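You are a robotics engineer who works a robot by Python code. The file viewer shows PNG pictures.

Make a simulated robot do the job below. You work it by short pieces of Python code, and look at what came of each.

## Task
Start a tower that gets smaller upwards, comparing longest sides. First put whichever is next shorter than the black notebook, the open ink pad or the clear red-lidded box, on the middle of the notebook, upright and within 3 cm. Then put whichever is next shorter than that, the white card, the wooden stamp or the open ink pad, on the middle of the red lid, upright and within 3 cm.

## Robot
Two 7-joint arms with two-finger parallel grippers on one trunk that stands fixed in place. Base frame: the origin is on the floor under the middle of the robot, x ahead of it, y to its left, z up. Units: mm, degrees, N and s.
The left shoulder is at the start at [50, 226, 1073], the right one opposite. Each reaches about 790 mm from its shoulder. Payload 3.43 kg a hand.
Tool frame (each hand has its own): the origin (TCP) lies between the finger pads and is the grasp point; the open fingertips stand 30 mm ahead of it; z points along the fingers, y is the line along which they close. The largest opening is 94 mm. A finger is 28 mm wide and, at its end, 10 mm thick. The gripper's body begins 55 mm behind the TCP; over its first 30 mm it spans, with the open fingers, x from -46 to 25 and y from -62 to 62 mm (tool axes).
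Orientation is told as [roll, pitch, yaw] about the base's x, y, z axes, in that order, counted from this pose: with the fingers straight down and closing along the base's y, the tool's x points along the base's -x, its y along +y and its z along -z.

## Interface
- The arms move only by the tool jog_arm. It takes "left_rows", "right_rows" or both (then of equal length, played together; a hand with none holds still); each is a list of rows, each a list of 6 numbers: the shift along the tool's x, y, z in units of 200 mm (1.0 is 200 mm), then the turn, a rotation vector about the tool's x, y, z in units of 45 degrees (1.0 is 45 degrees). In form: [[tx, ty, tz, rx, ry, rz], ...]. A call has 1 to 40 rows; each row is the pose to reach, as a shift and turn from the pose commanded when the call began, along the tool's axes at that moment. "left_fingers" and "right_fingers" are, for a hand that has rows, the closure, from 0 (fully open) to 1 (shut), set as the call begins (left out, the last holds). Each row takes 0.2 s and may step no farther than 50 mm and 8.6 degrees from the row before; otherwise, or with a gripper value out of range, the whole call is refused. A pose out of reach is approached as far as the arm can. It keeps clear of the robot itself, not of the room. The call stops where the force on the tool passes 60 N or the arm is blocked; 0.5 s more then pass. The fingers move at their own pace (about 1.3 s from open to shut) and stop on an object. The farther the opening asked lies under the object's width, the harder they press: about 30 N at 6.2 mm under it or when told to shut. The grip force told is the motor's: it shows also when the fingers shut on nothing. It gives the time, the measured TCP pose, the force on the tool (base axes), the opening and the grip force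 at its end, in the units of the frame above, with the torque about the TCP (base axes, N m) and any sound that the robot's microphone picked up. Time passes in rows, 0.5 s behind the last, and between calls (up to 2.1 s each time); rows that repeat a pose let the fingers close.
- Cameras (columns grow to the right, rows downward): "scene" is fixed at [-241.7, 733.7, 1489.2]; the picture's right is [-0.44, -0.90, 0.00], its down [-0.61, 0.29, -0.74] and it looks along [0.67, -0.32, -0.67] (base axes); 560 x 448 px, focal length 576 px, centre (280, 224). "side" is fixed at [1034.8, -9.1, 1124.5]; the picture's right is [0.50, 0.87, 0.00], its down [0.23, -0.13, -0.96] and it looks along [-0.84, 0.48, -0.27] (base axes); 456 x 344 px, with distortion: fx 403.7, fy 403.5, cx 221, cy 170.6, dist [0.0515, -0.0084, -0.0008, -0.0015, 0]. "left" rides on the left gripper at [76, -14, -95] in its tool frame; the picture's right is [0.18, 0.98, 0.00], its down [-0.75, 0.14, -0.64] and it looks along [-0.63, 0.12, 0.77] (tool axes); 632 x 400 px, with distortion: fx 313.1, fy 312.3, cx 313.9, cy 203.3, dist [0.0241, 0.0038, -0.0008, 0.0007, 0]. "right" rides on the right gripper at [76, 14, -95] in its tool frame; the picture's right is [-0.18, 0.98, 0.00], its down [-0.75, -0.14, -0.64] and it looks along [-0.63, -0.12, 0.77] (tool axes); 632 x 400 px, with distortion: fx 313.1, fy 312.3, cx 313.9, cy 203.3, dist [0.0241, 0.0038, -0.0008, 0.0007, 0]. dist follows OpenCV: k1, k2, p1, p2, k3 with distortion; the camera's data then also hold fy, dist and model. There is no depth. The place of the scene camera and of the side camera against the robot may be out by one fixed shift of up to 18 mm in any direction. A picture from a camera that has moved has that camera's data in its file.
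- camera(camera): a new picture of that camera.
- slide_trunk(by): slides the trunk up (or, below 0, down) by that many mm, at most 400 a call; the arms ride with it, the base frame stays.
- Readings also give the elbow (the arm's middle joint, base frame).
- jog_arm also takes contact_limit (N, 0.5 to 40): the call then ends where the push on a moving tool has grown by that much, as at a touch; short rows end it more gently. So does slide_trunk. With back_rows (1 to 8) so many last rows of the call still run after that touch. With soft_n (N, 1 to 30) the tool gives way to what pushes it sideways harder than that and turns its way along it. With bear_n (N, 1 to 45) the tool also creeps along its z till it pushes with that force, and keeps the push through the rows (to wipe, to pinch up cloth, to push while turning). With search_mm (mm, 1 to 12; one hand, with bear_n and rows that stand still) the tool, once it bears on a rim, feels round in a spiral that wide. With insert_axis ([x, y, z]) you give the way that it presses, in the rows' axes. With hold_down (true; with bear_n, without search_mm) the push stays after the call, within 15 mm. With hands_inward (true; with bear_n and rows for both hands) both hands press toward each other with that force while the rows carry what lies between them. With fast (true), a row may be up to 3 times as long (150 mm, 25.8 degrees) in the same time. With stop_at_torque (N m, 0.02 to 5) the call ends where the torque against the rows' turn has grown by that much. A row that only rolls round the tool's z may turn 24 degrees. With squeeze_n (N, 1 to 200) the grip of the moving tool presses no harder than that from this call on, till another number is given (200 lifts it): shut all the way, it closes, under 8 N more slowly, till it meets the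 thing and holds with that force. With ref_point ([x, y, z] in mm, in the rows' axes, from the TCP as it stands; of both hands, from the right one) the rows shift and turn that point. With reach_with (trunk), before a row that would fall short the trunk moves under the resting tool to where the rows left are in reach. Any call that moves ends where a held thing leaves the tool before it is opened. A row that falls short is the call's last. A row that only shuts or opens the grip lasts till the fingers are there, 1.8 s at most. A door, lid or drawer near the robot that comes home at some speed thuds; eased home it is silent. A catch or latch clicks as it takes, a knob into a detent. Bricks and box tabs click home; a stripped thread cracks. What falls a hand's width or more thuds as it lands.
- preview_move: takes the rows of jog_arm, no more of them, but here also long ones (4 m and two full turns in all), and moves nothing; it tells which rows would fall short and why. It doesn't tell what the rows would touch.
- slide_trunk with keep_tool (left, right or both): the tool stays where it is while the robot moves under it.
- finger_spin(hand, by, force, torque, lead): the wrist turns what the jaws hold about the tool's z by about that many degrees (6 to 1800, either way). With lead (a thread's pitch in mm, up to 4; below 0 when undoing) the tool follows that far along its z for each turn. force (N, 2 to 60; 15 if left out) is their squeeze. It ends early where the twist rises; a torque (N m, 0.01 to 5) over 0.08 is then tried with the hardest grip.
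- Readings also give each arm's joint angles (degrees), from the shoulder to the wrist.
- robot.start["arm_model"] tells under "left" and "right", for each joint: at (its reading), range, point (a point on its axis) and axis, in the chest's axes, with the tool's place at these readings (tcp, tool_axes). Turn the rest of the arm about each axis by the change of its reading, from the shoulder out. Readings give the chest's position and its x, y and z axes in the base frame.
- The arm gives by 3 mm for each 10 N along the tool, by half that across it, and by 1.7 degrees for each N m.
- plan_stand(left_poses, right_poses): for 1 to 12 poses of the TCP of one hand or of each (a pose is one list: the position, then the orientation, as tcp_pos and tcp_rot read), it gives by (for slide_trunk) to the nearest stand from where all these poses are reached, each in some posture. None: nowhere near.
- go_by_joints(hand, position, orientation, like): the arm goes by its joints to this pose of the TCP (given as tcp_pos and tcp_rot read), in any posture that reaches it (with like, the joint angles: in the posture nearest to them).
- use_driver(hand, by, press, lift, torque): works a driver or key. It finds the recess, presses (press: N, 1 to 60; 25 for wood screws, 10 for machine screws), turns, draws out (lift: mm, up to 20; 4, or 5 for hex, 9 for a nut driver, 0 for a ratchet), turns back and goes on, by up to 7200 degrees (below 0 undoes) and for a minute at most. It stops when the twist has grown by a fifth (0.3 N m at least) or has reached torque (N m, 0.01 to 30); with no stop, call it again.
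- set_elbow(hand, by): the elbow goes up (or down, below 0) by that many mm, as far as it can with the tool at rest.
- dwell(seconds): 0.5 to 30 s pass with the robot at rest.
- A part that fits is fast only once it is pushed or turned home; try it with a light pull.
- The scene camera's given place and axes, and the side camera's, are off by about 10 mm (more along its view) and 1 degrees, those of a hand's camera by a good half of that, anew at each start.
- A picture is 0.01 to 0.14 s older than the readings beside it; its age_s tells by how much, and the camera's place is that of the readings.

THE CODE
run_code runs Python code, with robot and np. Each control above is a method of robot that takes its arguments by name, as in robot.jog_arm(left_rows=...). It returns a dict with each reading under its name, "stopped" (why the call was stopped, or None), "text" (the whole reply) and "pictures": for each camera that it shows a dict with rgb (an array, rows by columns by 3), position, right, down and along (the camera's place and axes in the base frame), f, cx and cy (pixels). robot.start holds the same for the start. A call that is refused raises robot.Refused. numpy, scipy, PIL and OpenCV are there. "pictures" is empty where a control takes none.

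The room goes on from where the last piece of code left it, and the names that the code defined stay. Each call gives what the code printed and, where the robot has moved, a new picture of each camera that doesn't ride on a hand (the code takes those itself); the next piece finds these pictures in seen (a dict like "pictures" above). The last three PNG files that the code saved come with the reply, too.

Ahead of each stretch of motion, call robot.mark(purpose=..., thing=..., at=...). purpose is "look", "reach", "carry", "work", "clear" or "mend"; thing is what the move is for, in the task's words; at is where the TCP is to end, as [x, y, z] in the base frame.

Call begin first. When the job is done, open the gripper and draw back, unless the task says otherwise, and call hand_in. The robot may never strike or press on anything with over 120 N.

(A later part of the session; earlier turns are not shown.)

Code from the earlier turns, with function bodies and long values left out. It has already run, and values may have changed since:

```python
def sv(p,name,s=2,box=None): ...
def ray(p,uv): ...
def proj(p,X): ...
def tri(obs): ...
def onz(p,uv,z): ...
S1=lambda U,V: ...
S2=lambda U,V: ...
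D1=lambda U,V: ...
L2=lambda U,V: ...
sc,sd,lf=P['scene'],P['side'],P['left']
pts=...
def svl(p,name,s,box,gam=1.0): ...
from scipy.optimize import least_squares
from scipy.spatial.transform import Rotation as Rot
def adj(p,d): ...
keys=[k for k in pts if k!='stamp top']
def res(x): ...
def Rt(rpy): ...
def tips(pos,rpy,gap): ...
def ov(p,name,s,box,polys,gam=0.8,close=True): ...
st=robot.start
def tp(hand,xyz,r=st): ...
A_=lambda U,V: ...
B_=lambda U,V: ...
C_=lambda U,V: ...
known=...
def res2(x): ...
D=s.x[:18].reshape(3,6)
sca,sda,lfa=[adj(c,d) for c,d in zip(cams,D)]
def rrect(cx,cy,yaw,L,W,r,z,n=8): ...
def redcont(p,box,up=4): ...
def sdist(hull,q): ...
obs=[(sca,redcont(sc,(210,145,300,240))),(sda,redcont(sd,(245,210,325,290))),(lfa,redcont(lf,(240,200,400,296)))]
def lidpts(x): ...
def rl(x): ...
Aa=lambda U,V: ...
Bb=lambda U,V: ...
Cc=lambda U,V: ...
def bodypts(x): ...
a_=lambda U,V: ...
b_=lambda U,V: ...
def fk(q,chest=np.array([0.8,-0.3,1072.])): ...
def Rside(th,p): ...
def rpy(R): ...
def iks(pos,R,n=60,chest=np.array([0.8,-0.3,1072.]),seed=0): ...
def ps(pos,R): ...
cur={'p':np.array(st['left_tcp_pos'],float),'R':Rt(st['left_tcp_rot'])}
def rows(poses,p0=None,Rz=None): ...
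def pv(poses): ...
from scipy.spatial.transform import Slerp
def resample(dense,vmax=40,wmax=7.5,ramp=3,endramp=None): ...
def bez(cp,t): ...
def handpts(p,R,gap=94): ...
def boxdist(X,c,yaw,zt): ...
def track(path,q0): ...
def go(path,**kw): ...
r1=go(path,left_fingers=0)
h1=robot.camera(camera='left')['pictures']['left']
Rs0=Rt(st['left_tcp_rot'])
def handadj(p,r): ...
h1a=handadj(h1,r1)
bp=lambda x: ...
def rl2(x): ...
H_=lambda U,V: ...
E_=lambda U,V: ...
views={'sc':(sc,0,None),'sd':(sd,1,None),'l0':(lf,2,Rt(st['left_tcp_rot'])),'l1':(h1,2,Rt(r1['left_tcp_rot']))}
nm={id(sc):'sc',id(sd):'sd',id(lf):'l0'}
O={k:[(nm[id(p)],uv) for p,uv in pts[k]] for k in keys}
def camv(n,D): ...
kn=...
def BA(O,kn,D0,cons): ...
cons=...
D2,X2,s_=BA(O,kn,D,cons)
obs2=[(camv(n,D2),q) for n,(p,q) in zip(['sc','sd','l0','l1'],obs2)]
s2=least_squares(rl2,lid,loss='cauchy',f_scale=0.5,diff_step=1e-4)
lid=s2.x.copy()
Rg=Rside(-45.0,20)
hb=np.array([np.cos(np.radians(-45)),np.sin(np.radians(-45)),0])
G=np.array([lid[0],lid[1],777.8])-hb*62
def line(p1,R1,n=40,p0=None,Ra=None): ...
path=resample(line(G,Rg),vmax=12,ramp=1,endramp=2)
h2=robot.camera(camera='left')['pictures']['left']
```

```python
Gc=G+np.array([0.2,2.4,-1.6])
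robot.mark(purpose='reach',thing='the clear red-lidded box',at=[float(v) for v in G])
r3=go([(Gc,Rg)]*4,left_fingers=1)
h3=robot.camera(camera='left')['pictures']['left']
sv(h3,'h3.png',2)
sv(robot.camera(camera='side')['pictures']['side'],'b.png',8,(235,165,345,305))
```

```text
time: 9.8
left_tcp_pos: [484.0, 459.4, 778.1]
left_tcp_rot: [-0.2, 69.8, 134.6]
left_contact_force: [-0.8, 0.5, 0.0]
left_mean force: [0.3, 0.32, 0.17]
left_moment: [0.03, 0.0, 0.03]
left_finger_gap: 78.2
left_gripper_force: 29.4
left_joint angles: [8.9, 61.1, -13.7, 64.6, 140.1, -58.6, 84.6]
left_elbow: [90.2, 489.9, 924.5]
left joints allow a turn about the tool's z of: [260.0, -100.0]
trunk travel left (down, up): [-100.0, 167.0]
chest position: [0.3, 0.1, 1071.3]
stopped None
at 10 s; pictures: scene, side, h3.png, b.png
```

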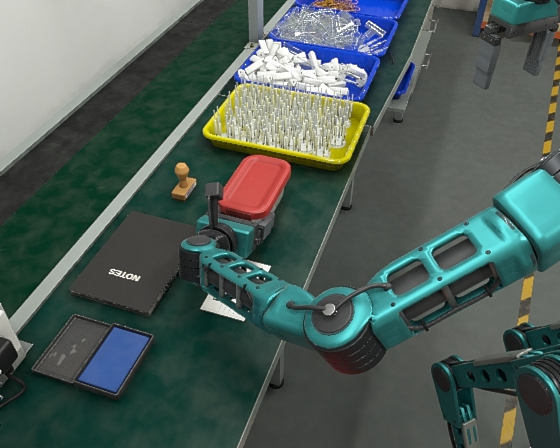

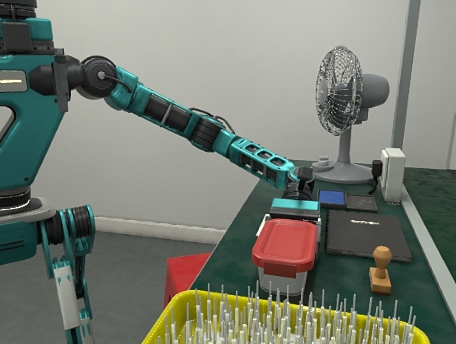

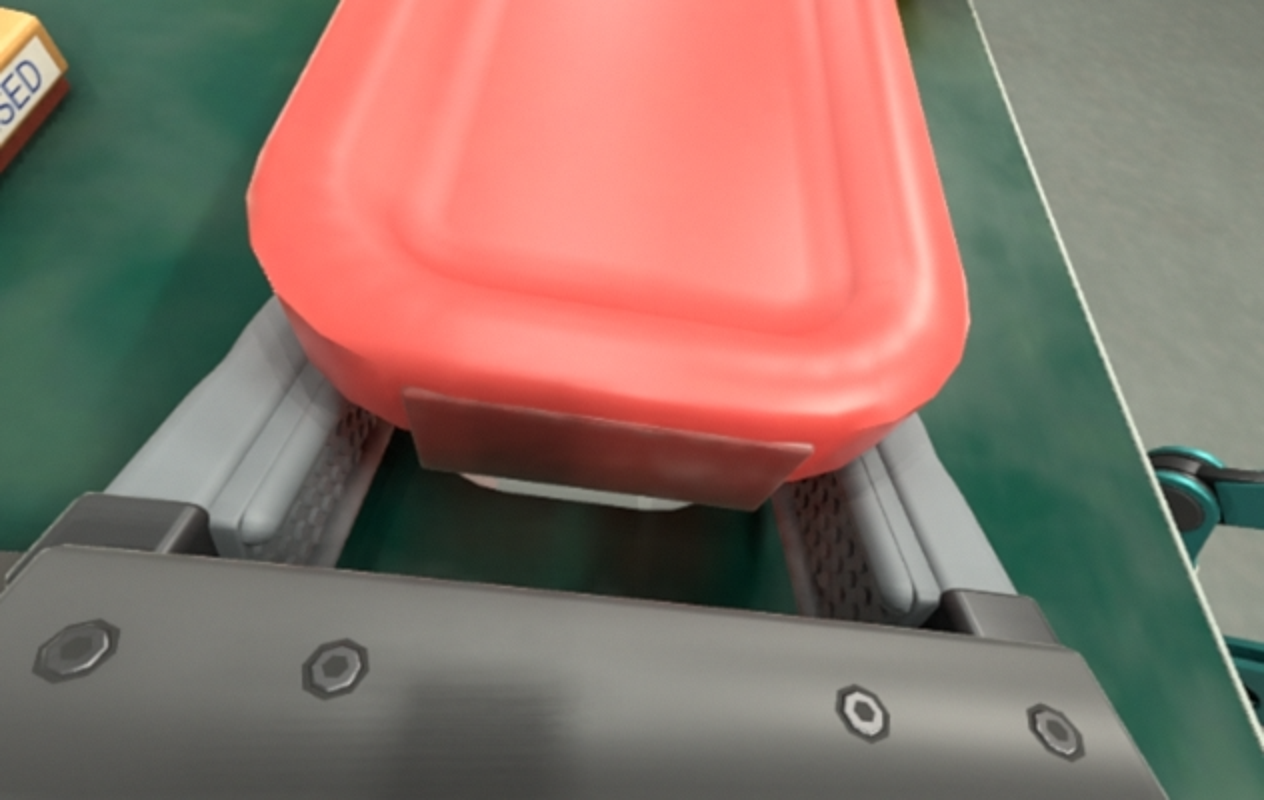

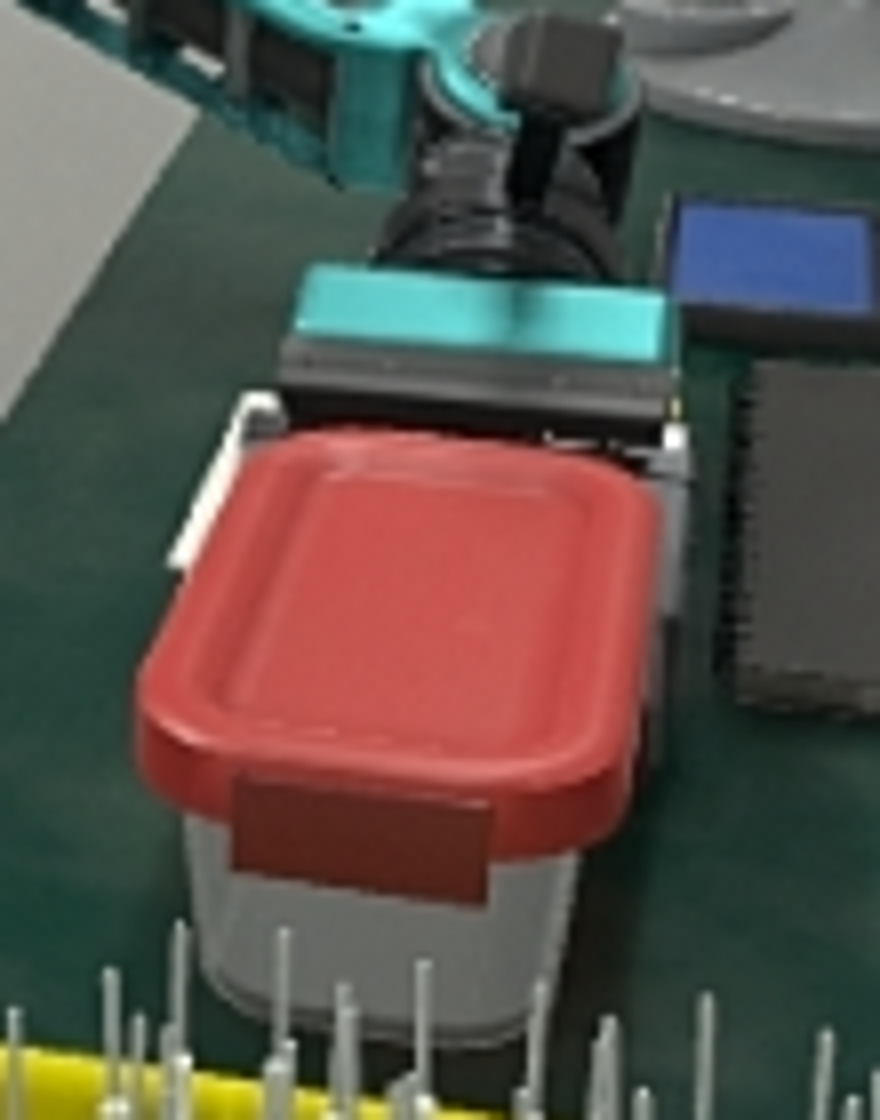

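```python
off=np.array(r3['left_tcp_pos'])-cur['p']; print(off)
NBc=np.mean([X2[k] for k in keys[3:7]],0);print('notebook',NBc)
th=-10;hp=np.array([np.cos(np.radians(th)),np.sin(np.radians(th)),0]);Rq=Rside(th,20)
boxc=NBc[:2]-np.array([3.5,3.5])
T=np.r_[boxc,778.1+8.5]-62*hp;print(T)
robot.mark(purpose='carry',thing='the clear red-lidded box',at=[float(v) for v in T])
path=resample(line(cur['p']+[0,0,32],Rg),vmax=12,ramp=1,endramp=1)
r4=go(path)
h4=robot.camera(camera='left')['pictures']['left']
sv(h4,'h4.png',2)
sv(robot.camera(camera='side')['pictures']['side'],'b.png',8,(235,165,345,305))
```

```text
[ 0.6 -2.1  1.9]
notebook [485.7 658.  759. ]
[421.2 665.2 786.6]
time: 11.0
left_tcp_pos: [481.7, 461.1, 809.2]
left_tcp_rot: [-0.2, 69.7, 134.6]
left_contact_force: [-0.5, 0.1, -0.8]
left_moment: [0.06, 0.06, 0.0]
left_finger_gap: 78.1
left_gripper_force: 29.3
left_joint angles: [6.0, 65.3, -11.1, 70.0, 141.6, -56.9, 88.4]
left_elbow: [82.2, 499.9, 945.3]
left joints allow a turn about the tool's z of: [270.0, -90.0]
trunk travel left (down, up): [-100.0, 167.0]
chest position: [0.4, 0.1, 1071.3]
stopped None
at 11 s; pictures: scene, side, h4.png, b.png
```

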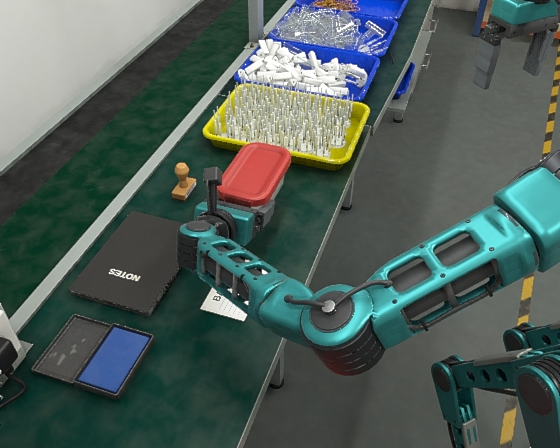

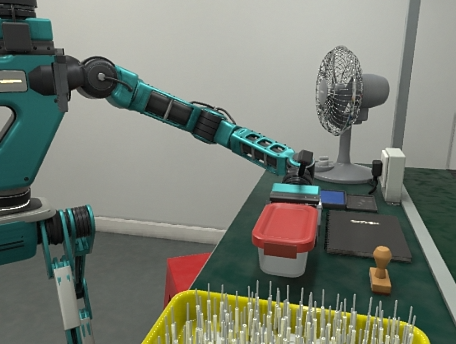

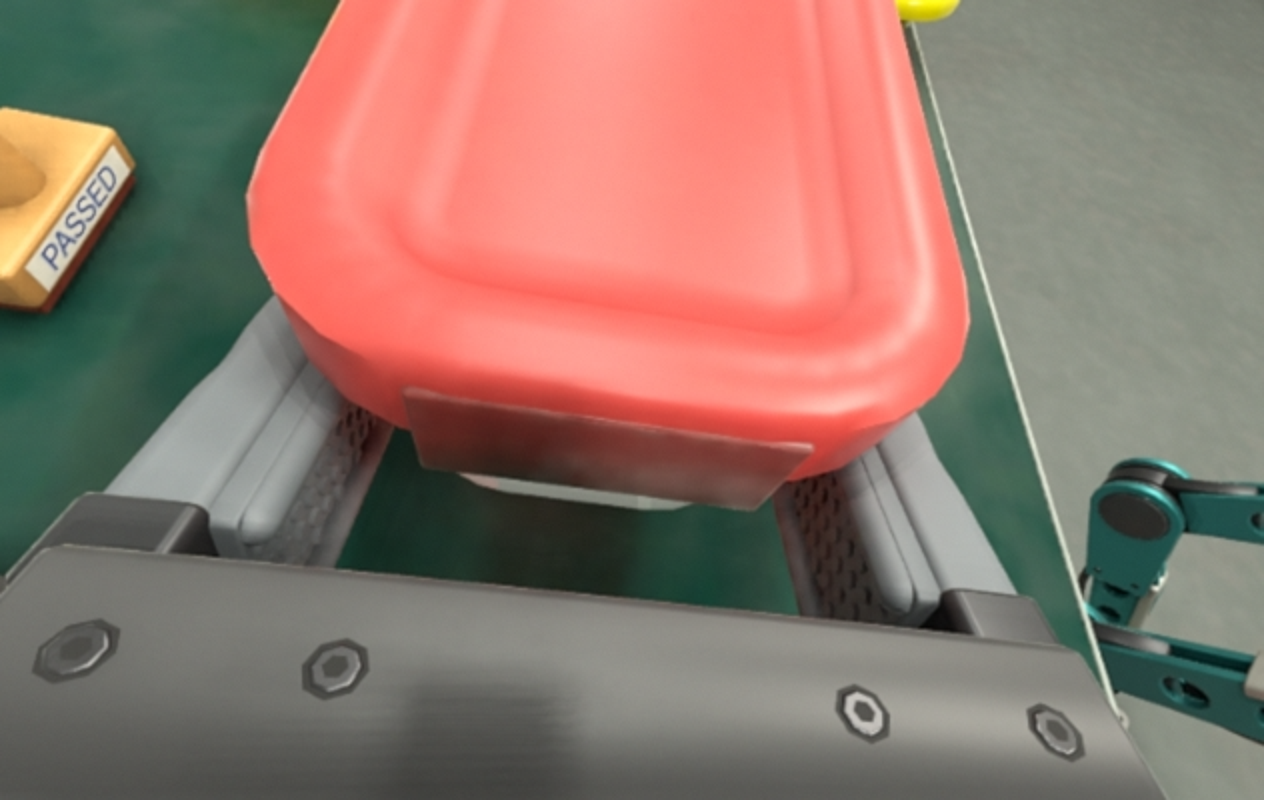

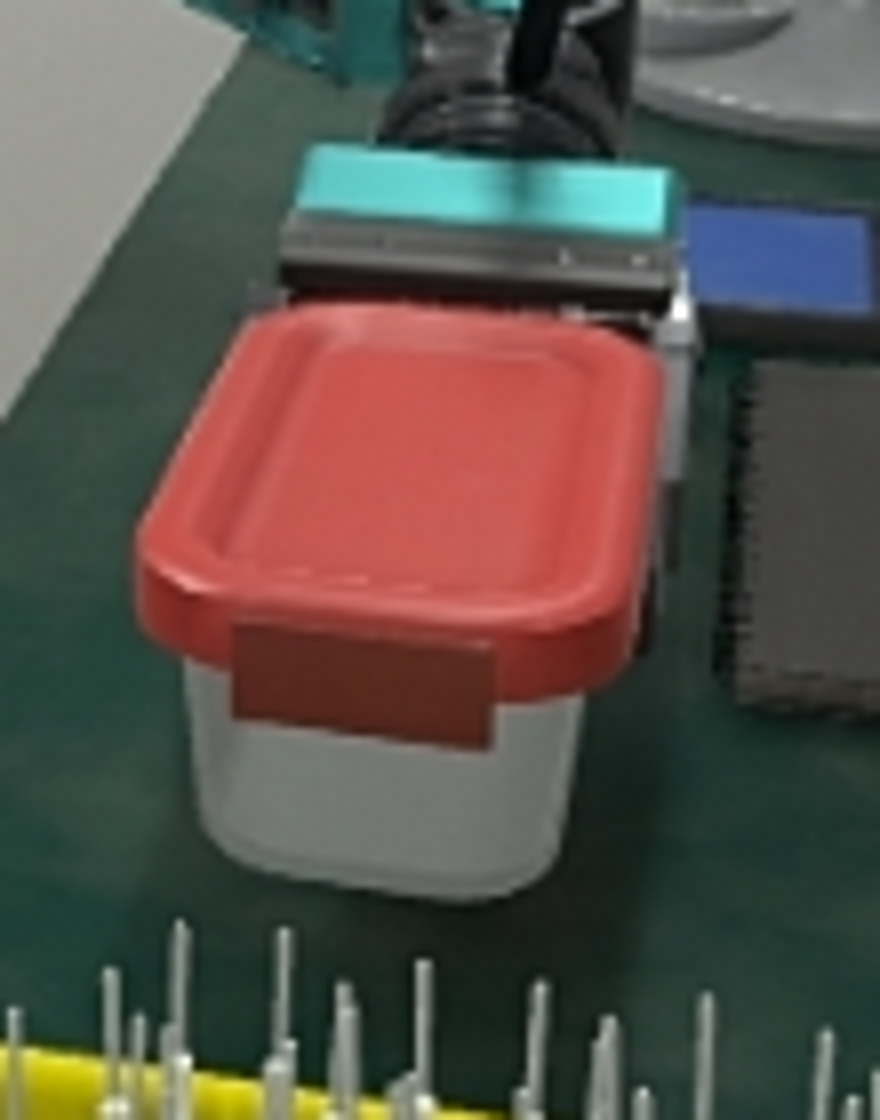

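```python
th=-12;hp=np.array([np.cos(np.radians(th)),np.sin(np.radians(th)),0]);Rq=Rside(th,20)
T=np.r_[boxc,778.1+8.5]-62*hp
above=T+[0,0,11]
dense=[]
for t in np.linspace(0,1,101):
    a=-45+(th+45)*(t*t*(3-2*t))
    dense.append((bez([cur['p'],cur['p']+[-50,70,14],above+[-3,-22,24],above],t),Rside(a,20)))
path=resample(dense,vmax=26,wmax=5,ramp=2,endramp=3)
for p,R in path:
    h=R[:,2].copy();h[2]=0;h/=np.linalg.norm(h);c=p+62*h
    print(p,'box to stamp',(boxdist(np.array([[630,522.5,0]]),c[:2],np.degrees(np.arctan2(h[1],h[0])),900)-14).round(),'wrist',np.linalg.norm(p-190*R[:,2]-[50.4,225.7,1071.3]).round())
t_=pv(path+[(T,Rq),(T-70*Rq[:,2],Rq)]);print(t_)
assert t_.startswith('every')
robot.mark(purpose='carry',thing='the clear red-lidded box',at=[float(v) for v in T])
r5=go(path)
h5=robot.camera(camera='left')['pictures']['left']
sv(h5,'h5.png',2)
sd5=robot.camera(camera='side')['pictures']['side'];sc5=robot.camera(camera='scene')['pictures']['scene']
sv(sd5,'b.png',7,(290,135,430,285));sv(sc5,'a.png',5,(30,170,240,370))
```

```text
[478.9 468.  809.4] box to stamp 82.0 wrist 515.0
[470.7 481.5 811.6] box to stamp 78.0 wrist 518.0
[459.8 502.6 814.3] box to stamp 66.0 wrist 521.0
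[450.5 524.5 816.1] box to stamp 49.0 wrist 523.0
[442.5 546.9 817.2] box to stamp 30.0 wrist 526.0
[435.8 569.9 817.4] box to stamp 29.0 wrist 529.0
[430.4 592.2 816.7] box to stamp 47.0 wrist 532.0
[426.2 613.7 814.9] box to stamp 60.0 wrist 536.0
[423.  635.2 811.5] box to stamp 68.0 wrist 541.0
[421.5 652.1 806.7] box to stamp 75.0 wrist 547.0
[421.3 662.8 801.4] box to stamp 81.0 wrist 553.0
[421.6 667.4 797.6] box to stamp 84.0 wrist 558.0
every row is in reach
time: 14.0
left_tcp_pos: [420.9, 665.6, 799.4]
left_tcp_rot: [0.1, 69.8, 167.9]
left_contact_force: [-0.4, -0.1, -1.5]
left_moment: [0.02, 0.07, 0.0]
left_finger_gap: 78.1
left_gripper_force: 29.0
left_joint angles: [-8.4, 61.7, 17.4, 51.0, 136.5, -53.3, 90.5]
left_elbow: [51.7, 494.5, 932.9]
left joints allow a turn about the tool's z of: [270.0, -90.0]
trunk travel left (down, up): [-100.0, 167.0]
chest position: [-0.1, 0.0, 1071.4]
stopped None
at 14 s; pictures: scene, side, h5.png, b.png, a.png
```

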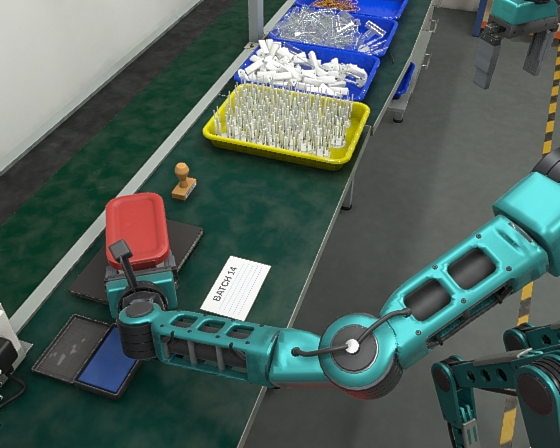

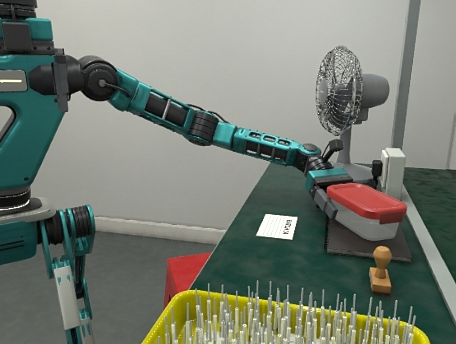

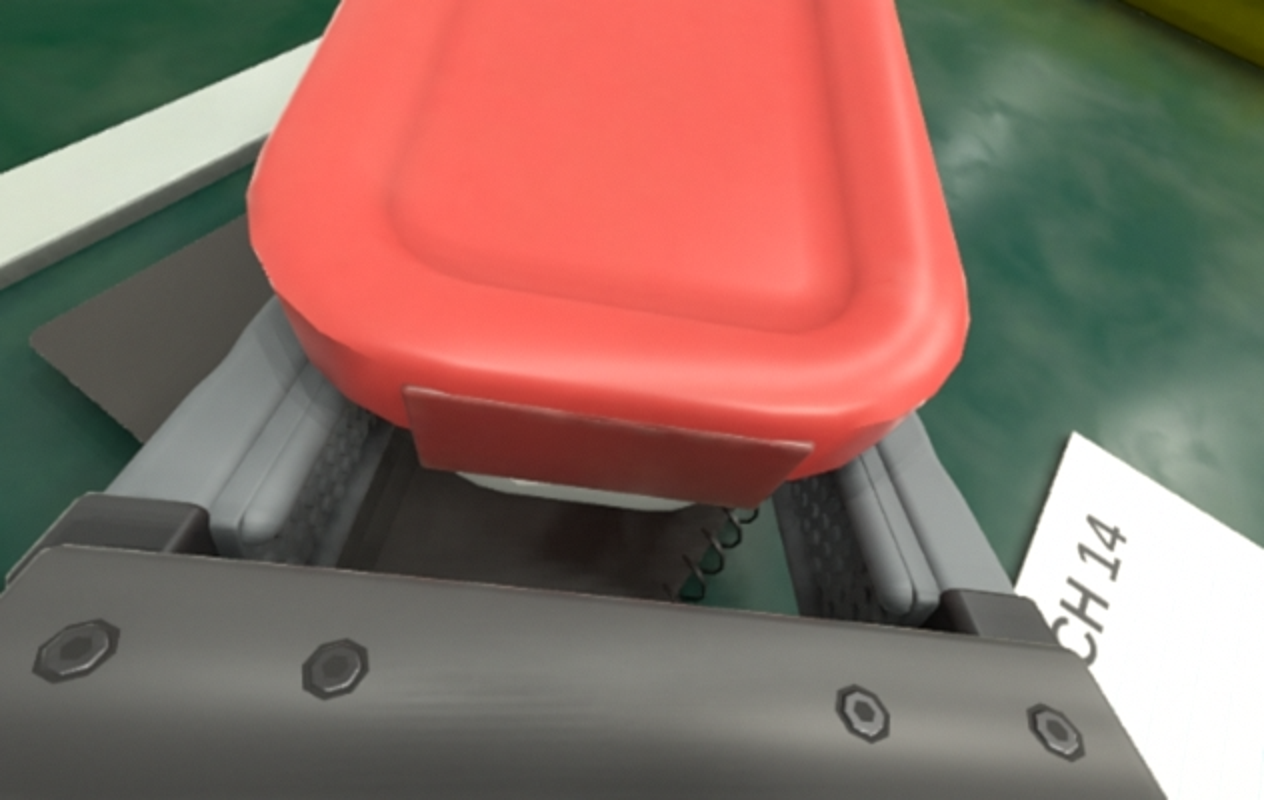

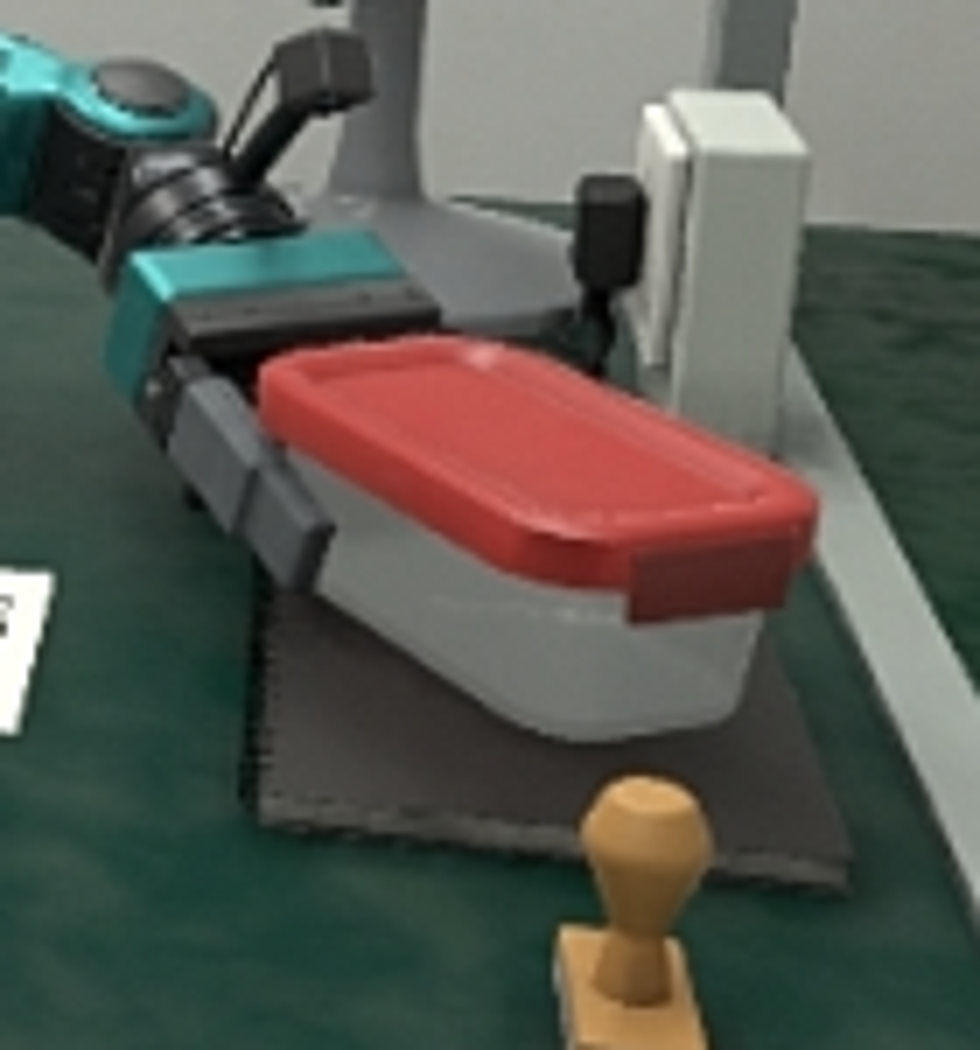

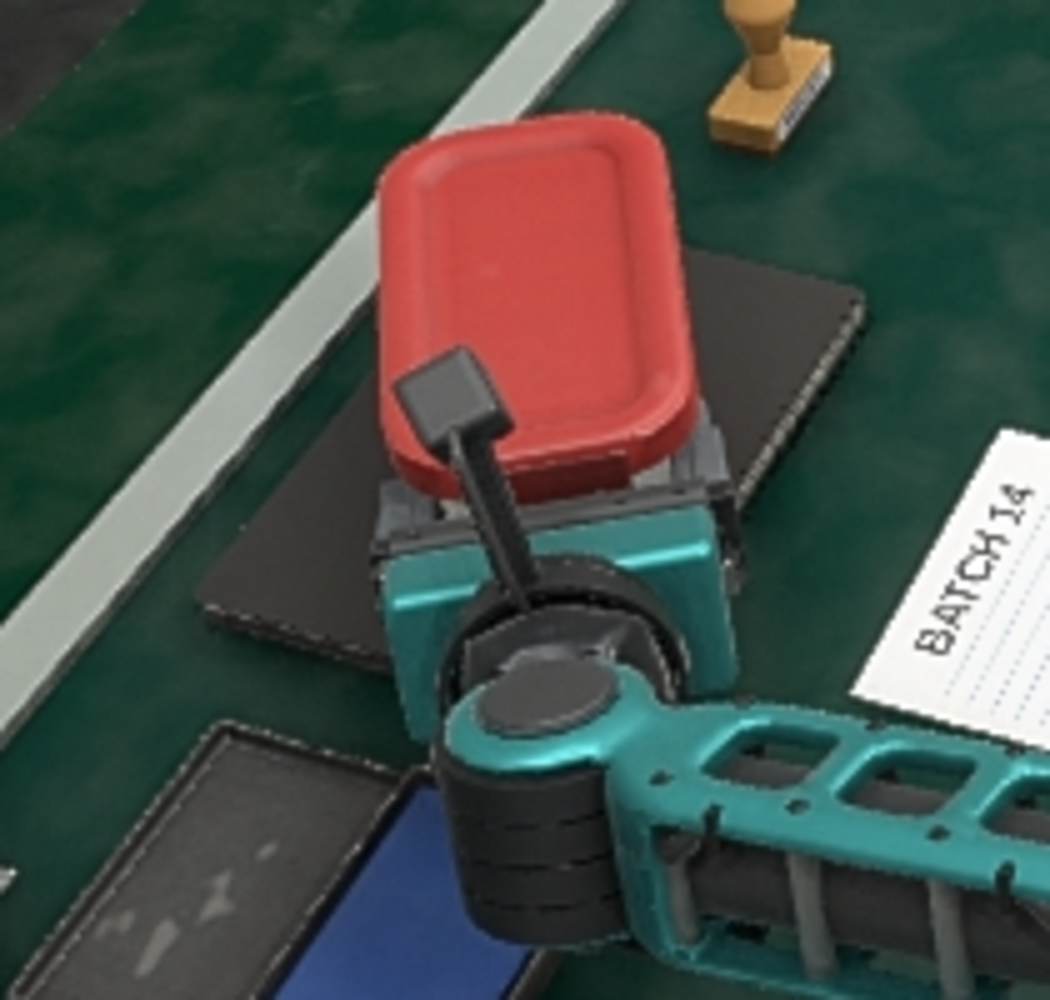

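```python
robot.mark(purpose='carry',thing='the clear red-lidded box',at=[float(v) for v in T])
p0=cur['p'].copy()
path=[(p0+[0,0,-d],Rq) for d in (3,6,8.5,10.5,12,13,14,15,16)]
r6=go(path,contact_limit=3)
h6=robot.camera(camera='left')['pictures']['left']
sv(h6,'h6.png',2)
sd6=robot.camera(camera='side')['pictures']['side']
sv(sd6,'b.png',7,(290,135,430,285))
```

```text
time: 15.6
left_tcp_pos: [422.3, 666.7, 789.7]
left_tcp_rot: [-0.3, 70.2, 167.5]
left_contact_force: [-0.3, 0.4, 0.1]
left_moment: [0.06, 0.01, 0.01]
left_finger_gap: 78.1
left_gripper_force: 29.7
left_joint angles: [-5.4, 60.6, 16.0, 48.3, 136.0, -54.4, 88.6]
left_elbow: [54.3, 493.3, 925.7]
left joints allow a turn about the tool's z of: [270.0, -90.0]
trunk travel left (down, up): [-100.0, 167.0]
chest position: [-0.2, -0.1, 1071.4]
stopped in row 6 (left hand): the force on the tool changed by as much as was asked; the commanded pose now lies on the row's line, as far along as the tool got
stopped stopped in row 6 (left hand): the force on the tool changed by as much as was asked; the commanded pose now lies on the row's line, as far along as the tool got
at 16 s; pictures: scene, side, h6.png, b.png
```

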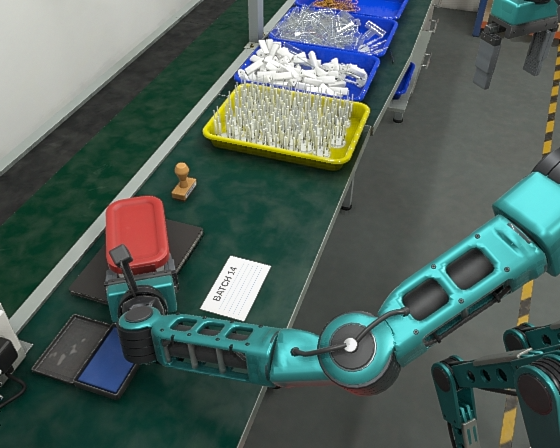

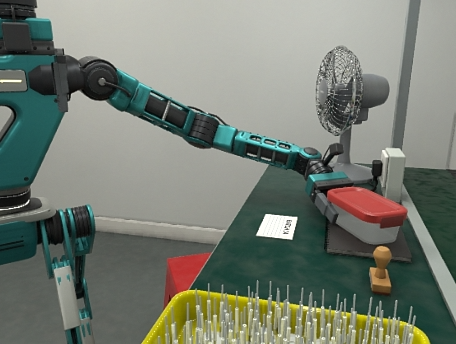

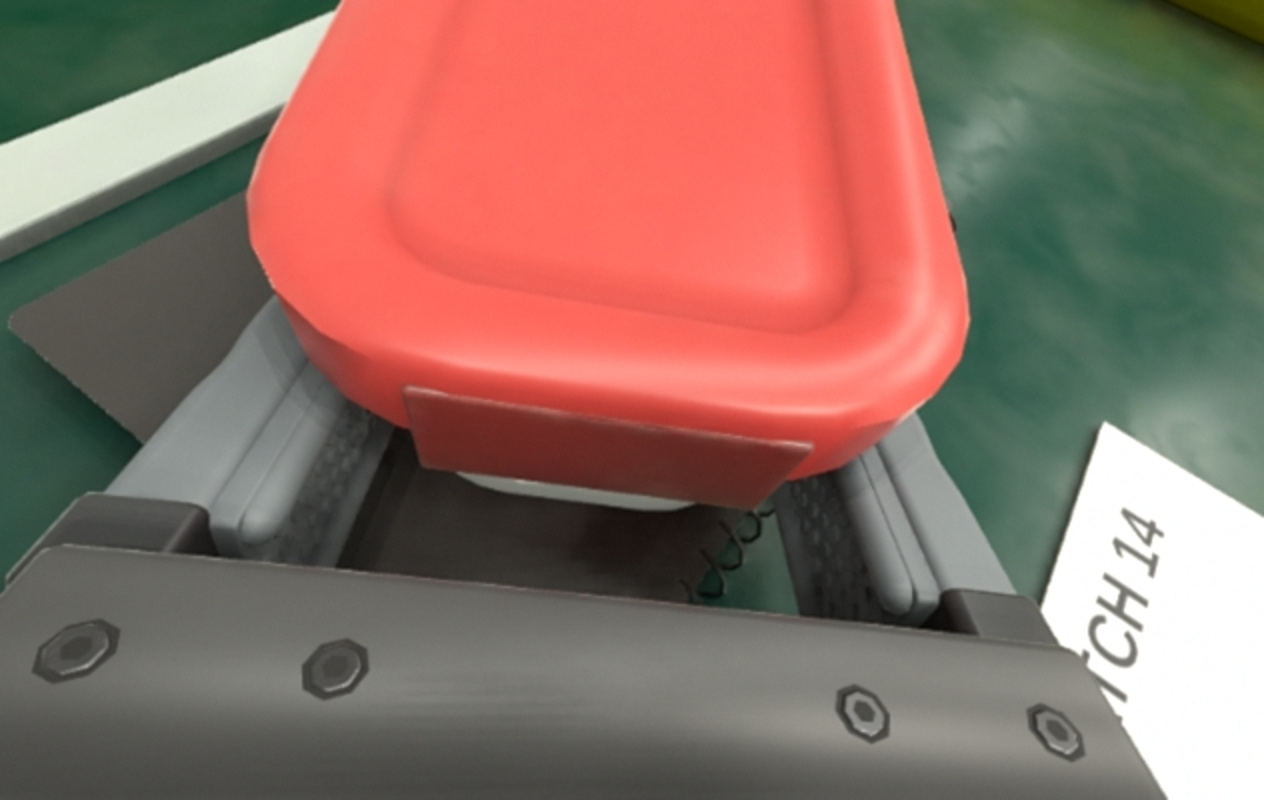

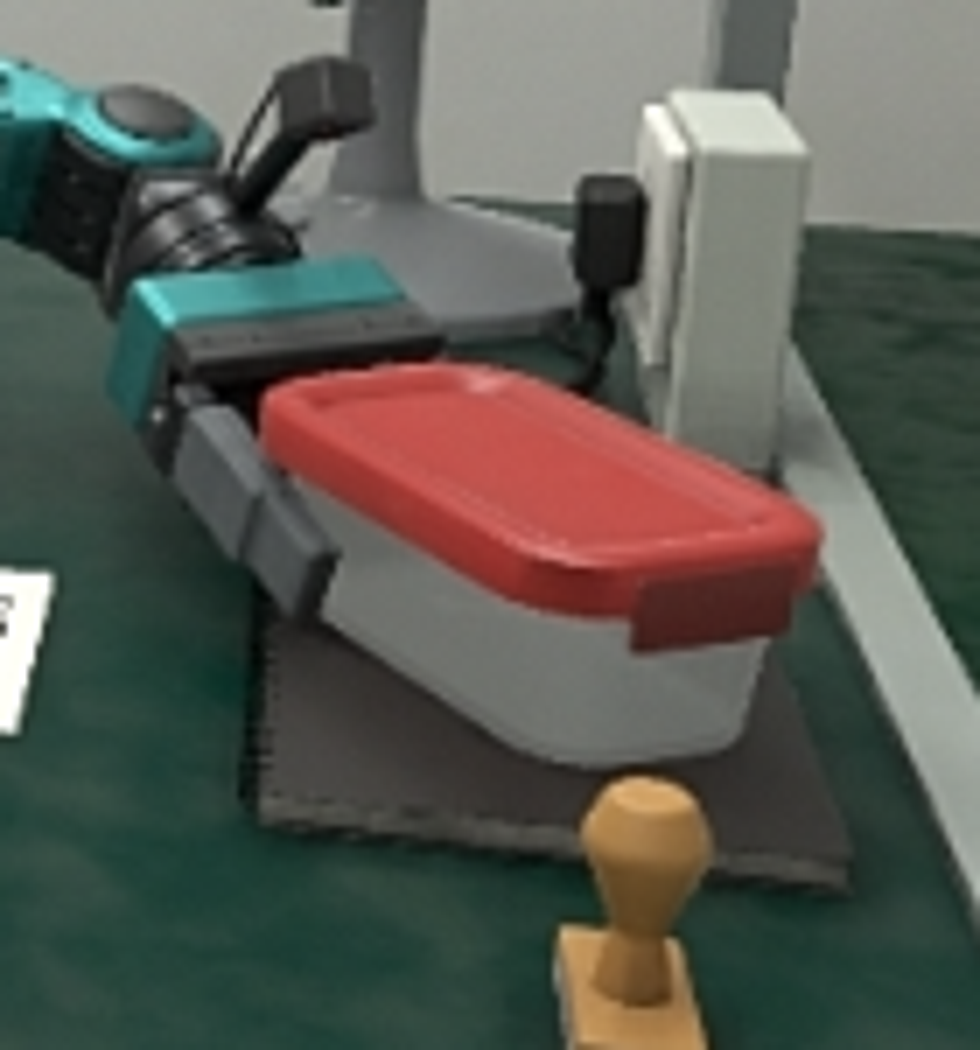

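```python
sca,sda,lfa=camv('sc',D2),camv('sd',D2),camv('l0',D2)
PB={}
for k,o in {'b1':[(sca,a_(1160,268)),(sda,b_(135,325))],'b2':[(sca,a_(828,815)),(sda,b_(158,168))],'b3':[(sca,a_(432,683)),(sda,b_(492,187))],'b4':[(sca,a_(800,160)),(sda,b_(497,355))],
 'l1':[(sca,a_(445,76)),(sda,b_(872,420)),(lfa,L2(1464,584))],'l2':[(sca,a_(53,580)),(sda,b_(830,242))]}.items():
    PB[k]=tri(o)[0];print(k,*tri(o))
pc=np.mean([PB[k] for k in('b1','b2','b3','b4')],0);e=(PB['b1']-PB['b2']+PB['b4']-PB['b3'])/2;pyaw=np.degrees(np.arctan2(e[1],e[0]));print(pc,pyaw)
fb=onz(sda,(343,172),755);print('fan base',fb,'socket',onz(sda,D1(748,256),751),onz(sda,D1(805,258),751),'plug',tri([(sda,D1(708,85)),(sca,S1(15,670))]))
bc=np.array(r6['left_tcp_pos'])[:2]+62*hp[:2];print('box centre',bc)
Rp=Rside(pyaw,90)
cur['p']=np.array([p0[0],p0[1],789.0]);cur['R']=Rq
ppre=np.r_[pc[:2],835.]
s0=cur['p'].copy();back=s0-58*Rq[:,2]
dense=line(back,Rq,30)
so_=Slerp([0,1],Rot.from_matrix([Rq,Rp]))
for t in np.linspace(0,1,101)[1:]:
    u=np.clip((t-0.04)/0.92,0,1)
    dense.append((bez([back,back-45*Rq[:,2],ppre+[8,-12,35],ppre],t),so_(u*0.6+0.4*u*u*(3-2*u)).as_matrix()))
path=resample(dense,vmax=22,wmax=7,ramp=2,endramp=2)
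for (p,R),q in zip(path,track(path,r6['left_joint angles'])):
    H=handpts(p,R);w=p-190*R[:,2];print(p,'wrist',w,np.linalg.norm(w-[50,225.5,1071.4]).round(),'low',H[:,2].min().round(),'box',boxdist(H,bc,-12.5,827).round(),q.round())
print(pv(path+[(np.r_[pc[:2],783.],Rp)]))
```

```text
b1 [311.2 683.1 763.6] [0.9, 0.9]
b2 [233.9 759.9 763.2] [0.7, 0.7]
b3 [284.6 811.3 763.8] [0.5, 0.5]
b4 [361.6 733.3 763.1] [0.4, 0.4]
l1 [411.9 785.2 755.9] [0.8, 0.4, 0.9]
l2 [335.2 863.  756.8] [0.0, 0.0]
[297.8 746.9 763.4] -45.08387913532175
fan base [125.2 964.1 755. ] socket [387.4 849.6 751. ] [407.8 877.  751. ] plug (array([322.7, 874.8, 845.3]), [1.3, 1.3])
box centre [482.9 653.8]
[415.3 668.7 791.3] wrist [240.7 705.8 856.3] 560.0 low 767.0 box 0.0 [ -8.  61.  18.  49. 137. -54.  89.]
[402.7 671.4 796. ] wrist [228.1 708.5 861. ] 556.0 low 772.0 box 0.0 [-13.  61.  22.  51. 137. -55.  89.]
[383.8 675.4 803.1] wrist [209.2 712.5 868. ] 551.0 low 779.0 box 0.0 [-19.  61.  28.  54. 138. -56.  90.]
[365.  679.5 810.1] wrist [190.3 716.6 875.1] 547.0 low 786.0 box 0.0 [-25.  61.  33.  56. 138. -57.  90.]
[352.1 684.4 816.8] wrist [185.2 724.9 898. ] 546.0 low 790.0 box 13.0 [-31.  64.  36.  56. 136. -59.  92.]
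[343.3 689.7 822.6] wrist [186.5 732.6 921. ] 546.0 low 792.0 box 21.0 [-35.  67.  38.  56. 134. -61.  93.]
[336.2 695.1 828. ] wrist [191.2 739.1 942.6] 548.0 low 795.0 box 27.0 [-39.  70.  40.  55. 131. -63.  94.]
[330.2 700.7 832.9] wrist [198.5 744.4 962.6] 551.0 low 797.0 box 33.0 [-42.  73.  42.  54. 127. -66.  95.]
[325.  706.3 837.2] wrist [207.8 748.5 980.7] 554.0 low 800.0 box 39.0 [-45.  77.  43.  53. 124. -69.  96.]
[320.3 711.9 841. ] wrist [218.7 751.3 996.7] 557.0 low 803.0 box 45.0 [-47.  80.  44.  51. 121. -71.  96.]
[316.  717.6 844.2] wrist [ 231.   752.9 1010.4] 561.0 low 806.0 box 51.0 [-48.  83.  43.  49. 118. -74.  95.]
[312.  723.4 846.5] wrist [ 244.3  753.2 1021.5] 565.0 low 809.0 box 57.0 [-49.  86.  42.  47. 116. -76.  94.]
[308.4 729.1 847.8] wrist [ 258.4  752.5 1029.6] 568.0 low 811.0 box 63.0 [-51.  90.  40.  45. 114. -77.  93.]
[304.9 734.9 847.5] wrist [ 272.9  750.8 1034.1] 572.0 low 813.0 box 69.0 [-54.  93.  38.  43. 114. -78.  91.]
[301.5 740.7 844.7] wrist [ 287.5  748.  1034. ] 575.0 low 812.0 box 76.0 [-58.  97.  36.  40. 114. -78.  90.]
[299.3 744.5 840.1] wrist [ 297.1  745.7 1030.1] 577.0 low 810.0 box 80.0 [-61.  99.  35.  39. 115. -77.  88.]
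[297.8 746.9 835. ] wrist [ 297.8  746.9 1025. ] 579.0 low 805.0 box 83.0 [-64. 100.  35.  38. 117. -76.  87.]
every row is in reach
at 16 s; pictures: scene, side
```

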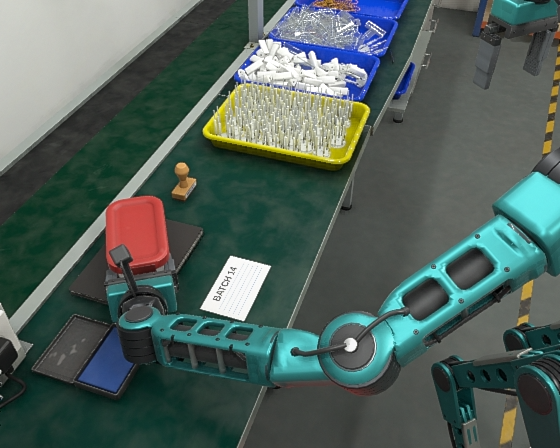

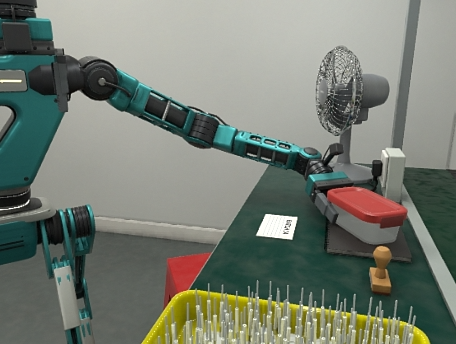

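```python
svl(sd,'a.png',7,(295,35,415,200),0.9)
svl(sc,'b.png',10,(0,290,60,420),0.7)
```

```text
at 16 s; pictures: a.png, b.png
```

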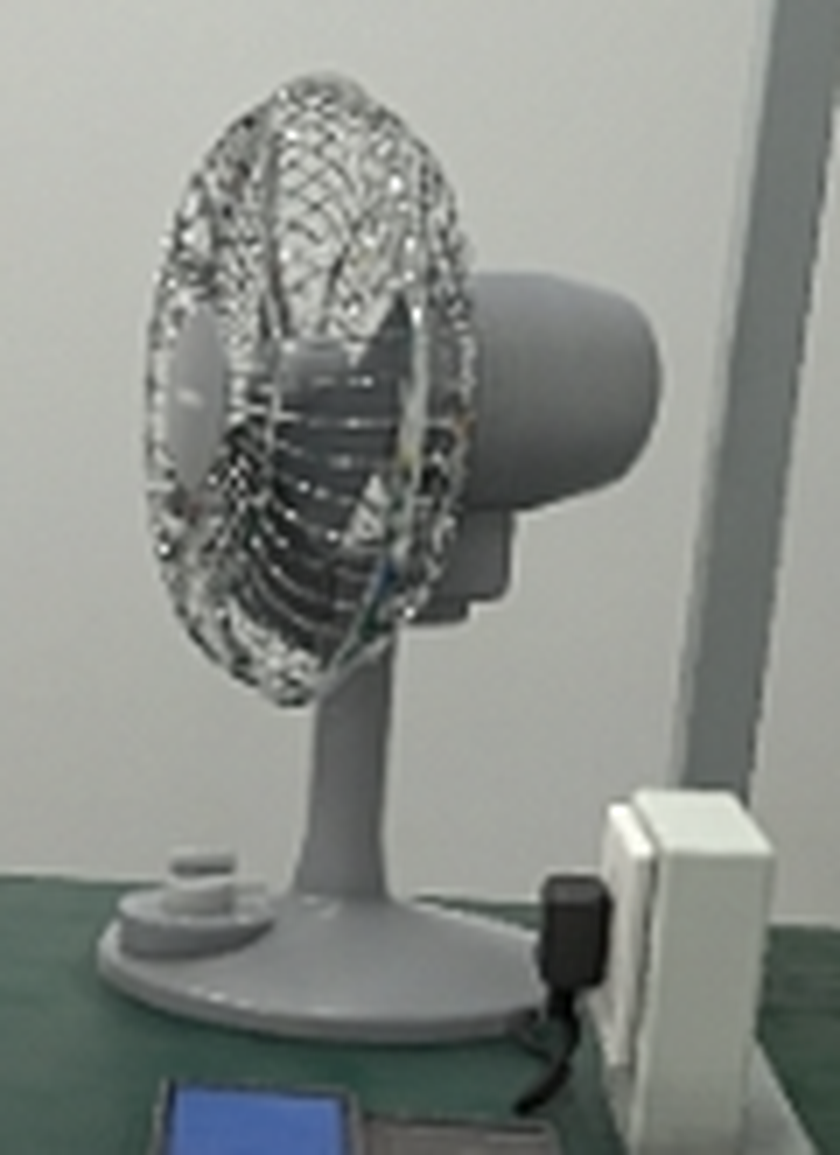

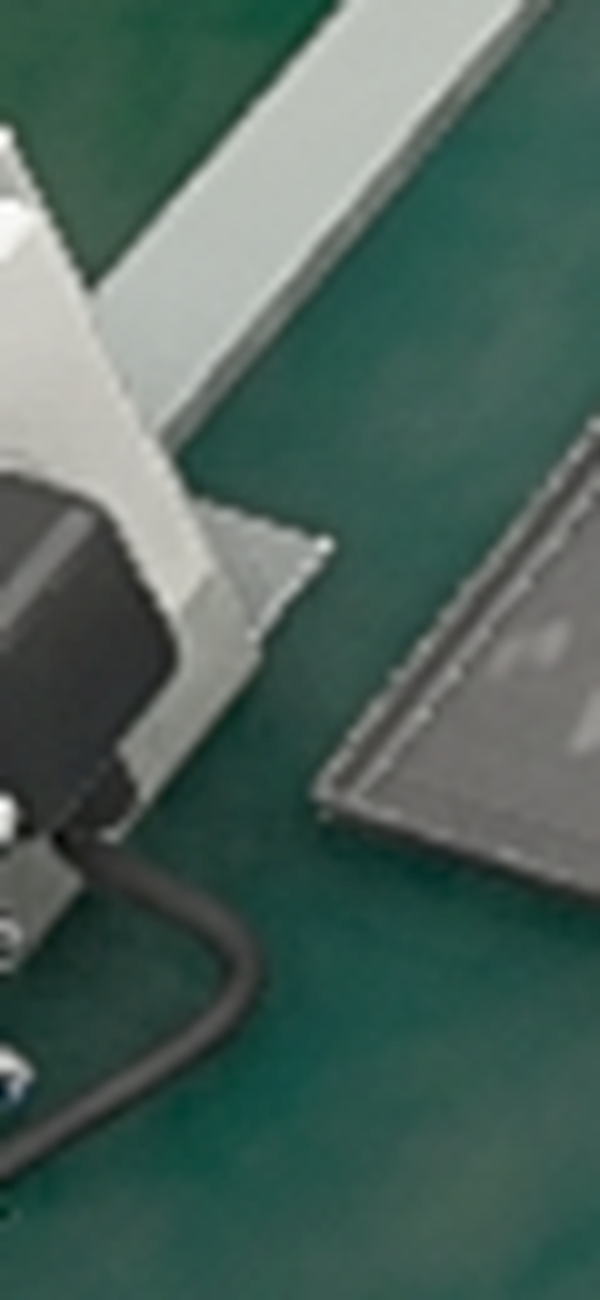

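```python
F_=lambda U,V:(295+U/7,35+V/7)
edge=np.array([onz(sda,F_(*q),751)[:2] for q in[(100,982),(130,1005),(200,1028),(280,1040),(350,1045),(430,1043),(500,1034)]])
sf=least_squares(lambda x:np.linalg.norm(edge-x[:2],axis=1)-x[2],[125,964,110]);print('base',sf.x,sf.fun)
# cage ring: centre on the ray, in the fan's mid plane (through the base centre, across the bench)
u_=np.array([-0.7071,0.7071,0]);n_=np.array([0.7071,0.7071,0])
def onplane(uv,s):
    o,v=ray(sda,uv);return o+v*(s-o@u_)/(v@u_)
sfan=np.r_[sf.x[:2],0]@u_
top,bot=onplane(F_(325,72),sfan),onplane(F_(295,708),sfan);cc=(top+bot)/2;Rc=np.linalg.norm(top-bot)/2
print('cage',cc,Rc,'hub',onplane(F_(190,400),sfan),'rear',onplane(F_(660,380),sfan),'nearest',cc-Rc*u_)
Q_=lambda U,V:(U/10,290+V/10)
print('cord low',tri([(sca,Q_(265,975)),(sda,F_(520,1108))]))
print('plug bottom',tri([(sca,Q_(60,840)),(sda,F_(563,1015))]))
print('plug corner',tri([(sca,Q_(178,660)),(sda,F_(607,985))]),tri([(sca,Q_(100,510)),(sda,F_(607,885))]))
print('socket foot',onz(sca,Q_(332,545),752),onz(sca,Q_(258,655),751))
for p,R in path:
    w=p-190*R[:,2];print((np.linalg.norm(w-cc)-Rc).round(),end=' ')
```

```text
base [135.6 941.6  98.8] [-0.8  0.5  1.3 -0.5 -0.5 -1.   1. ]
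cage [ 120.8  926.8 1010.4] 134.49863294130185 hub [  85.6  891.6 1010.1] rear [ 218.9 1025.  1019.5] nearest [ 215.9  831.7 1010.4]
cord low (array([310.1, 873.8, 752.8]), [0.0, 0.0])
plug bottom (array([314.8, 888.9, 790.3]), [1.1, 1.1])
plug corner (array([335.3, 874.3, 805. ]), [8.1, 8.1]) (array([332.1, 873.2, 843.6]), [7.7, 7.7])
socket foot [383.1 853.7 752. ] [368.2 867.  751. ]
160.0 151.0 138.0 125.0 105.0 89.0 77.0 69.0 66.0 67.0 71.0 79.0 88.0 99.0 111.0 119.0 118.0
at 16 s; pictures: none, as the robot has not moved
```

```python
ss=lambda u:(lambda v:v*v*(3-2*v))(np.clip(u,0,1))
dense=line(back,Rq,30)
for t in np.linspace(0,1,101)[1:]:
    u=np.clip(t/0.85,0,1);pit=20+70*(0.6*u+0.4*ss(u));hd=-12+(pyaw+12)*ss((t-0.3)/0.7)
    dense.append((bez([back,back-32*Rq[:,2]+[0,-6,0],[322,700,862],ppre],t),Rside(hd,pit)))
path=resample(dense,vmax=22,wmax=7,ramp=2,endramp=2)
for (p,R) in path:
    H=handpts(p,R);w=p-190*R[:,2];print(p,'wrist',w,np.linalg.norm(w-[50,225.5,1071.4]).round(),'low',H[:,2].min().round(),'box',boxdist(H,bc,-12.5,827).round(),'fan',(np.linalg.norm(w-cc)-Rc).round())
print(pv(path+[(np.r_[pc[:2],783.],Rp)]))
```

```text
[415.2 668.7 791.4] wrist [240.6 705.8 856.3] 560.0 low 767.0 box 0.0 fan 160.0
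[402.6 671.4 796.1] wrist [227.9 708.5 861.1] 556.0 low 772.0 box 0.0 fan 151.0
[383.5 675.4 803.2] wrist [208.9 712.6 868.1] 551.0 low 779.0 box 0.0 fan 137.0
[366.1 678.7 809.7] wrist [193.  715.5 878.8] 546.0 low 786.0 box 0.0 fan 125.0
[357.7 679.8 814.3] wrist [193.5 714.7 903.2] 537.0 low 788.0 box 7.0 fan 114.0
[351.4 681.6 818.8] wrist [198.2 714.1 926.4] 531.0 low 790.0 box 14.0 fan 107.0
[346.  683.9 823.3] wrist [205.9 713.7 948.1] 527.0 low 793.0 box 21.0 fan 103.0
[341.2 686.8 827.5] wrist [216.1 714.5 967.9] 527.0 low 796.0 box 28.0 fan 102.0
[336.8 690.1 831.4] wrist [228.4 717.8 985. ] 531.0 low 799.0 box 33.0 fan 102.0
[332.8 693.6 834.8] wrist [241.7 721.7 999.2] 537.0 low 802.0 box 37.0 fan 104.0
[328.9 697.6 837.8] wrist [ 255.3  725.2 1010.7] 544.0 low 805.0 box 41.0 fan 108.0
[325.2 701.9 840.2] wrist [ 268.6  727.5 1019.8] 550.0 low 807.0 box 45.0 fan 114.0
[321.5 706.8 842.2] wrist [ 281.3  728.6 1026.6] 555.0 low 810.0 box 50.0 fan 121.0
[317.5 712.5 843.5] wrist [ 292.7  728.5 1031.2] 560.0 low 812.0 box 54.0 fan 129.0
[313.  719.5 843.8] wrist [ 302.2  727.7 1033.4] 563.0 low 813.0 box 59.0 fan 136.0
[306.9 729.8 842.3] wrist [ 306.9  729.8 1032.3] 567.0 low 812.0 box 68.0 fan 137.0
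[300.7 741.3 837.9] wrist [ 300.7  741.3 1027.9] 575.0 low 808.0 box 77.0 fan 124.0
[297.8 746.9 835. ] wrist [ 297.8  746.9 1025. ] 579.0 low 805.0 box 83.0 fan 118.0
every row is in reach
at 16 s; pictures: scene, side
```

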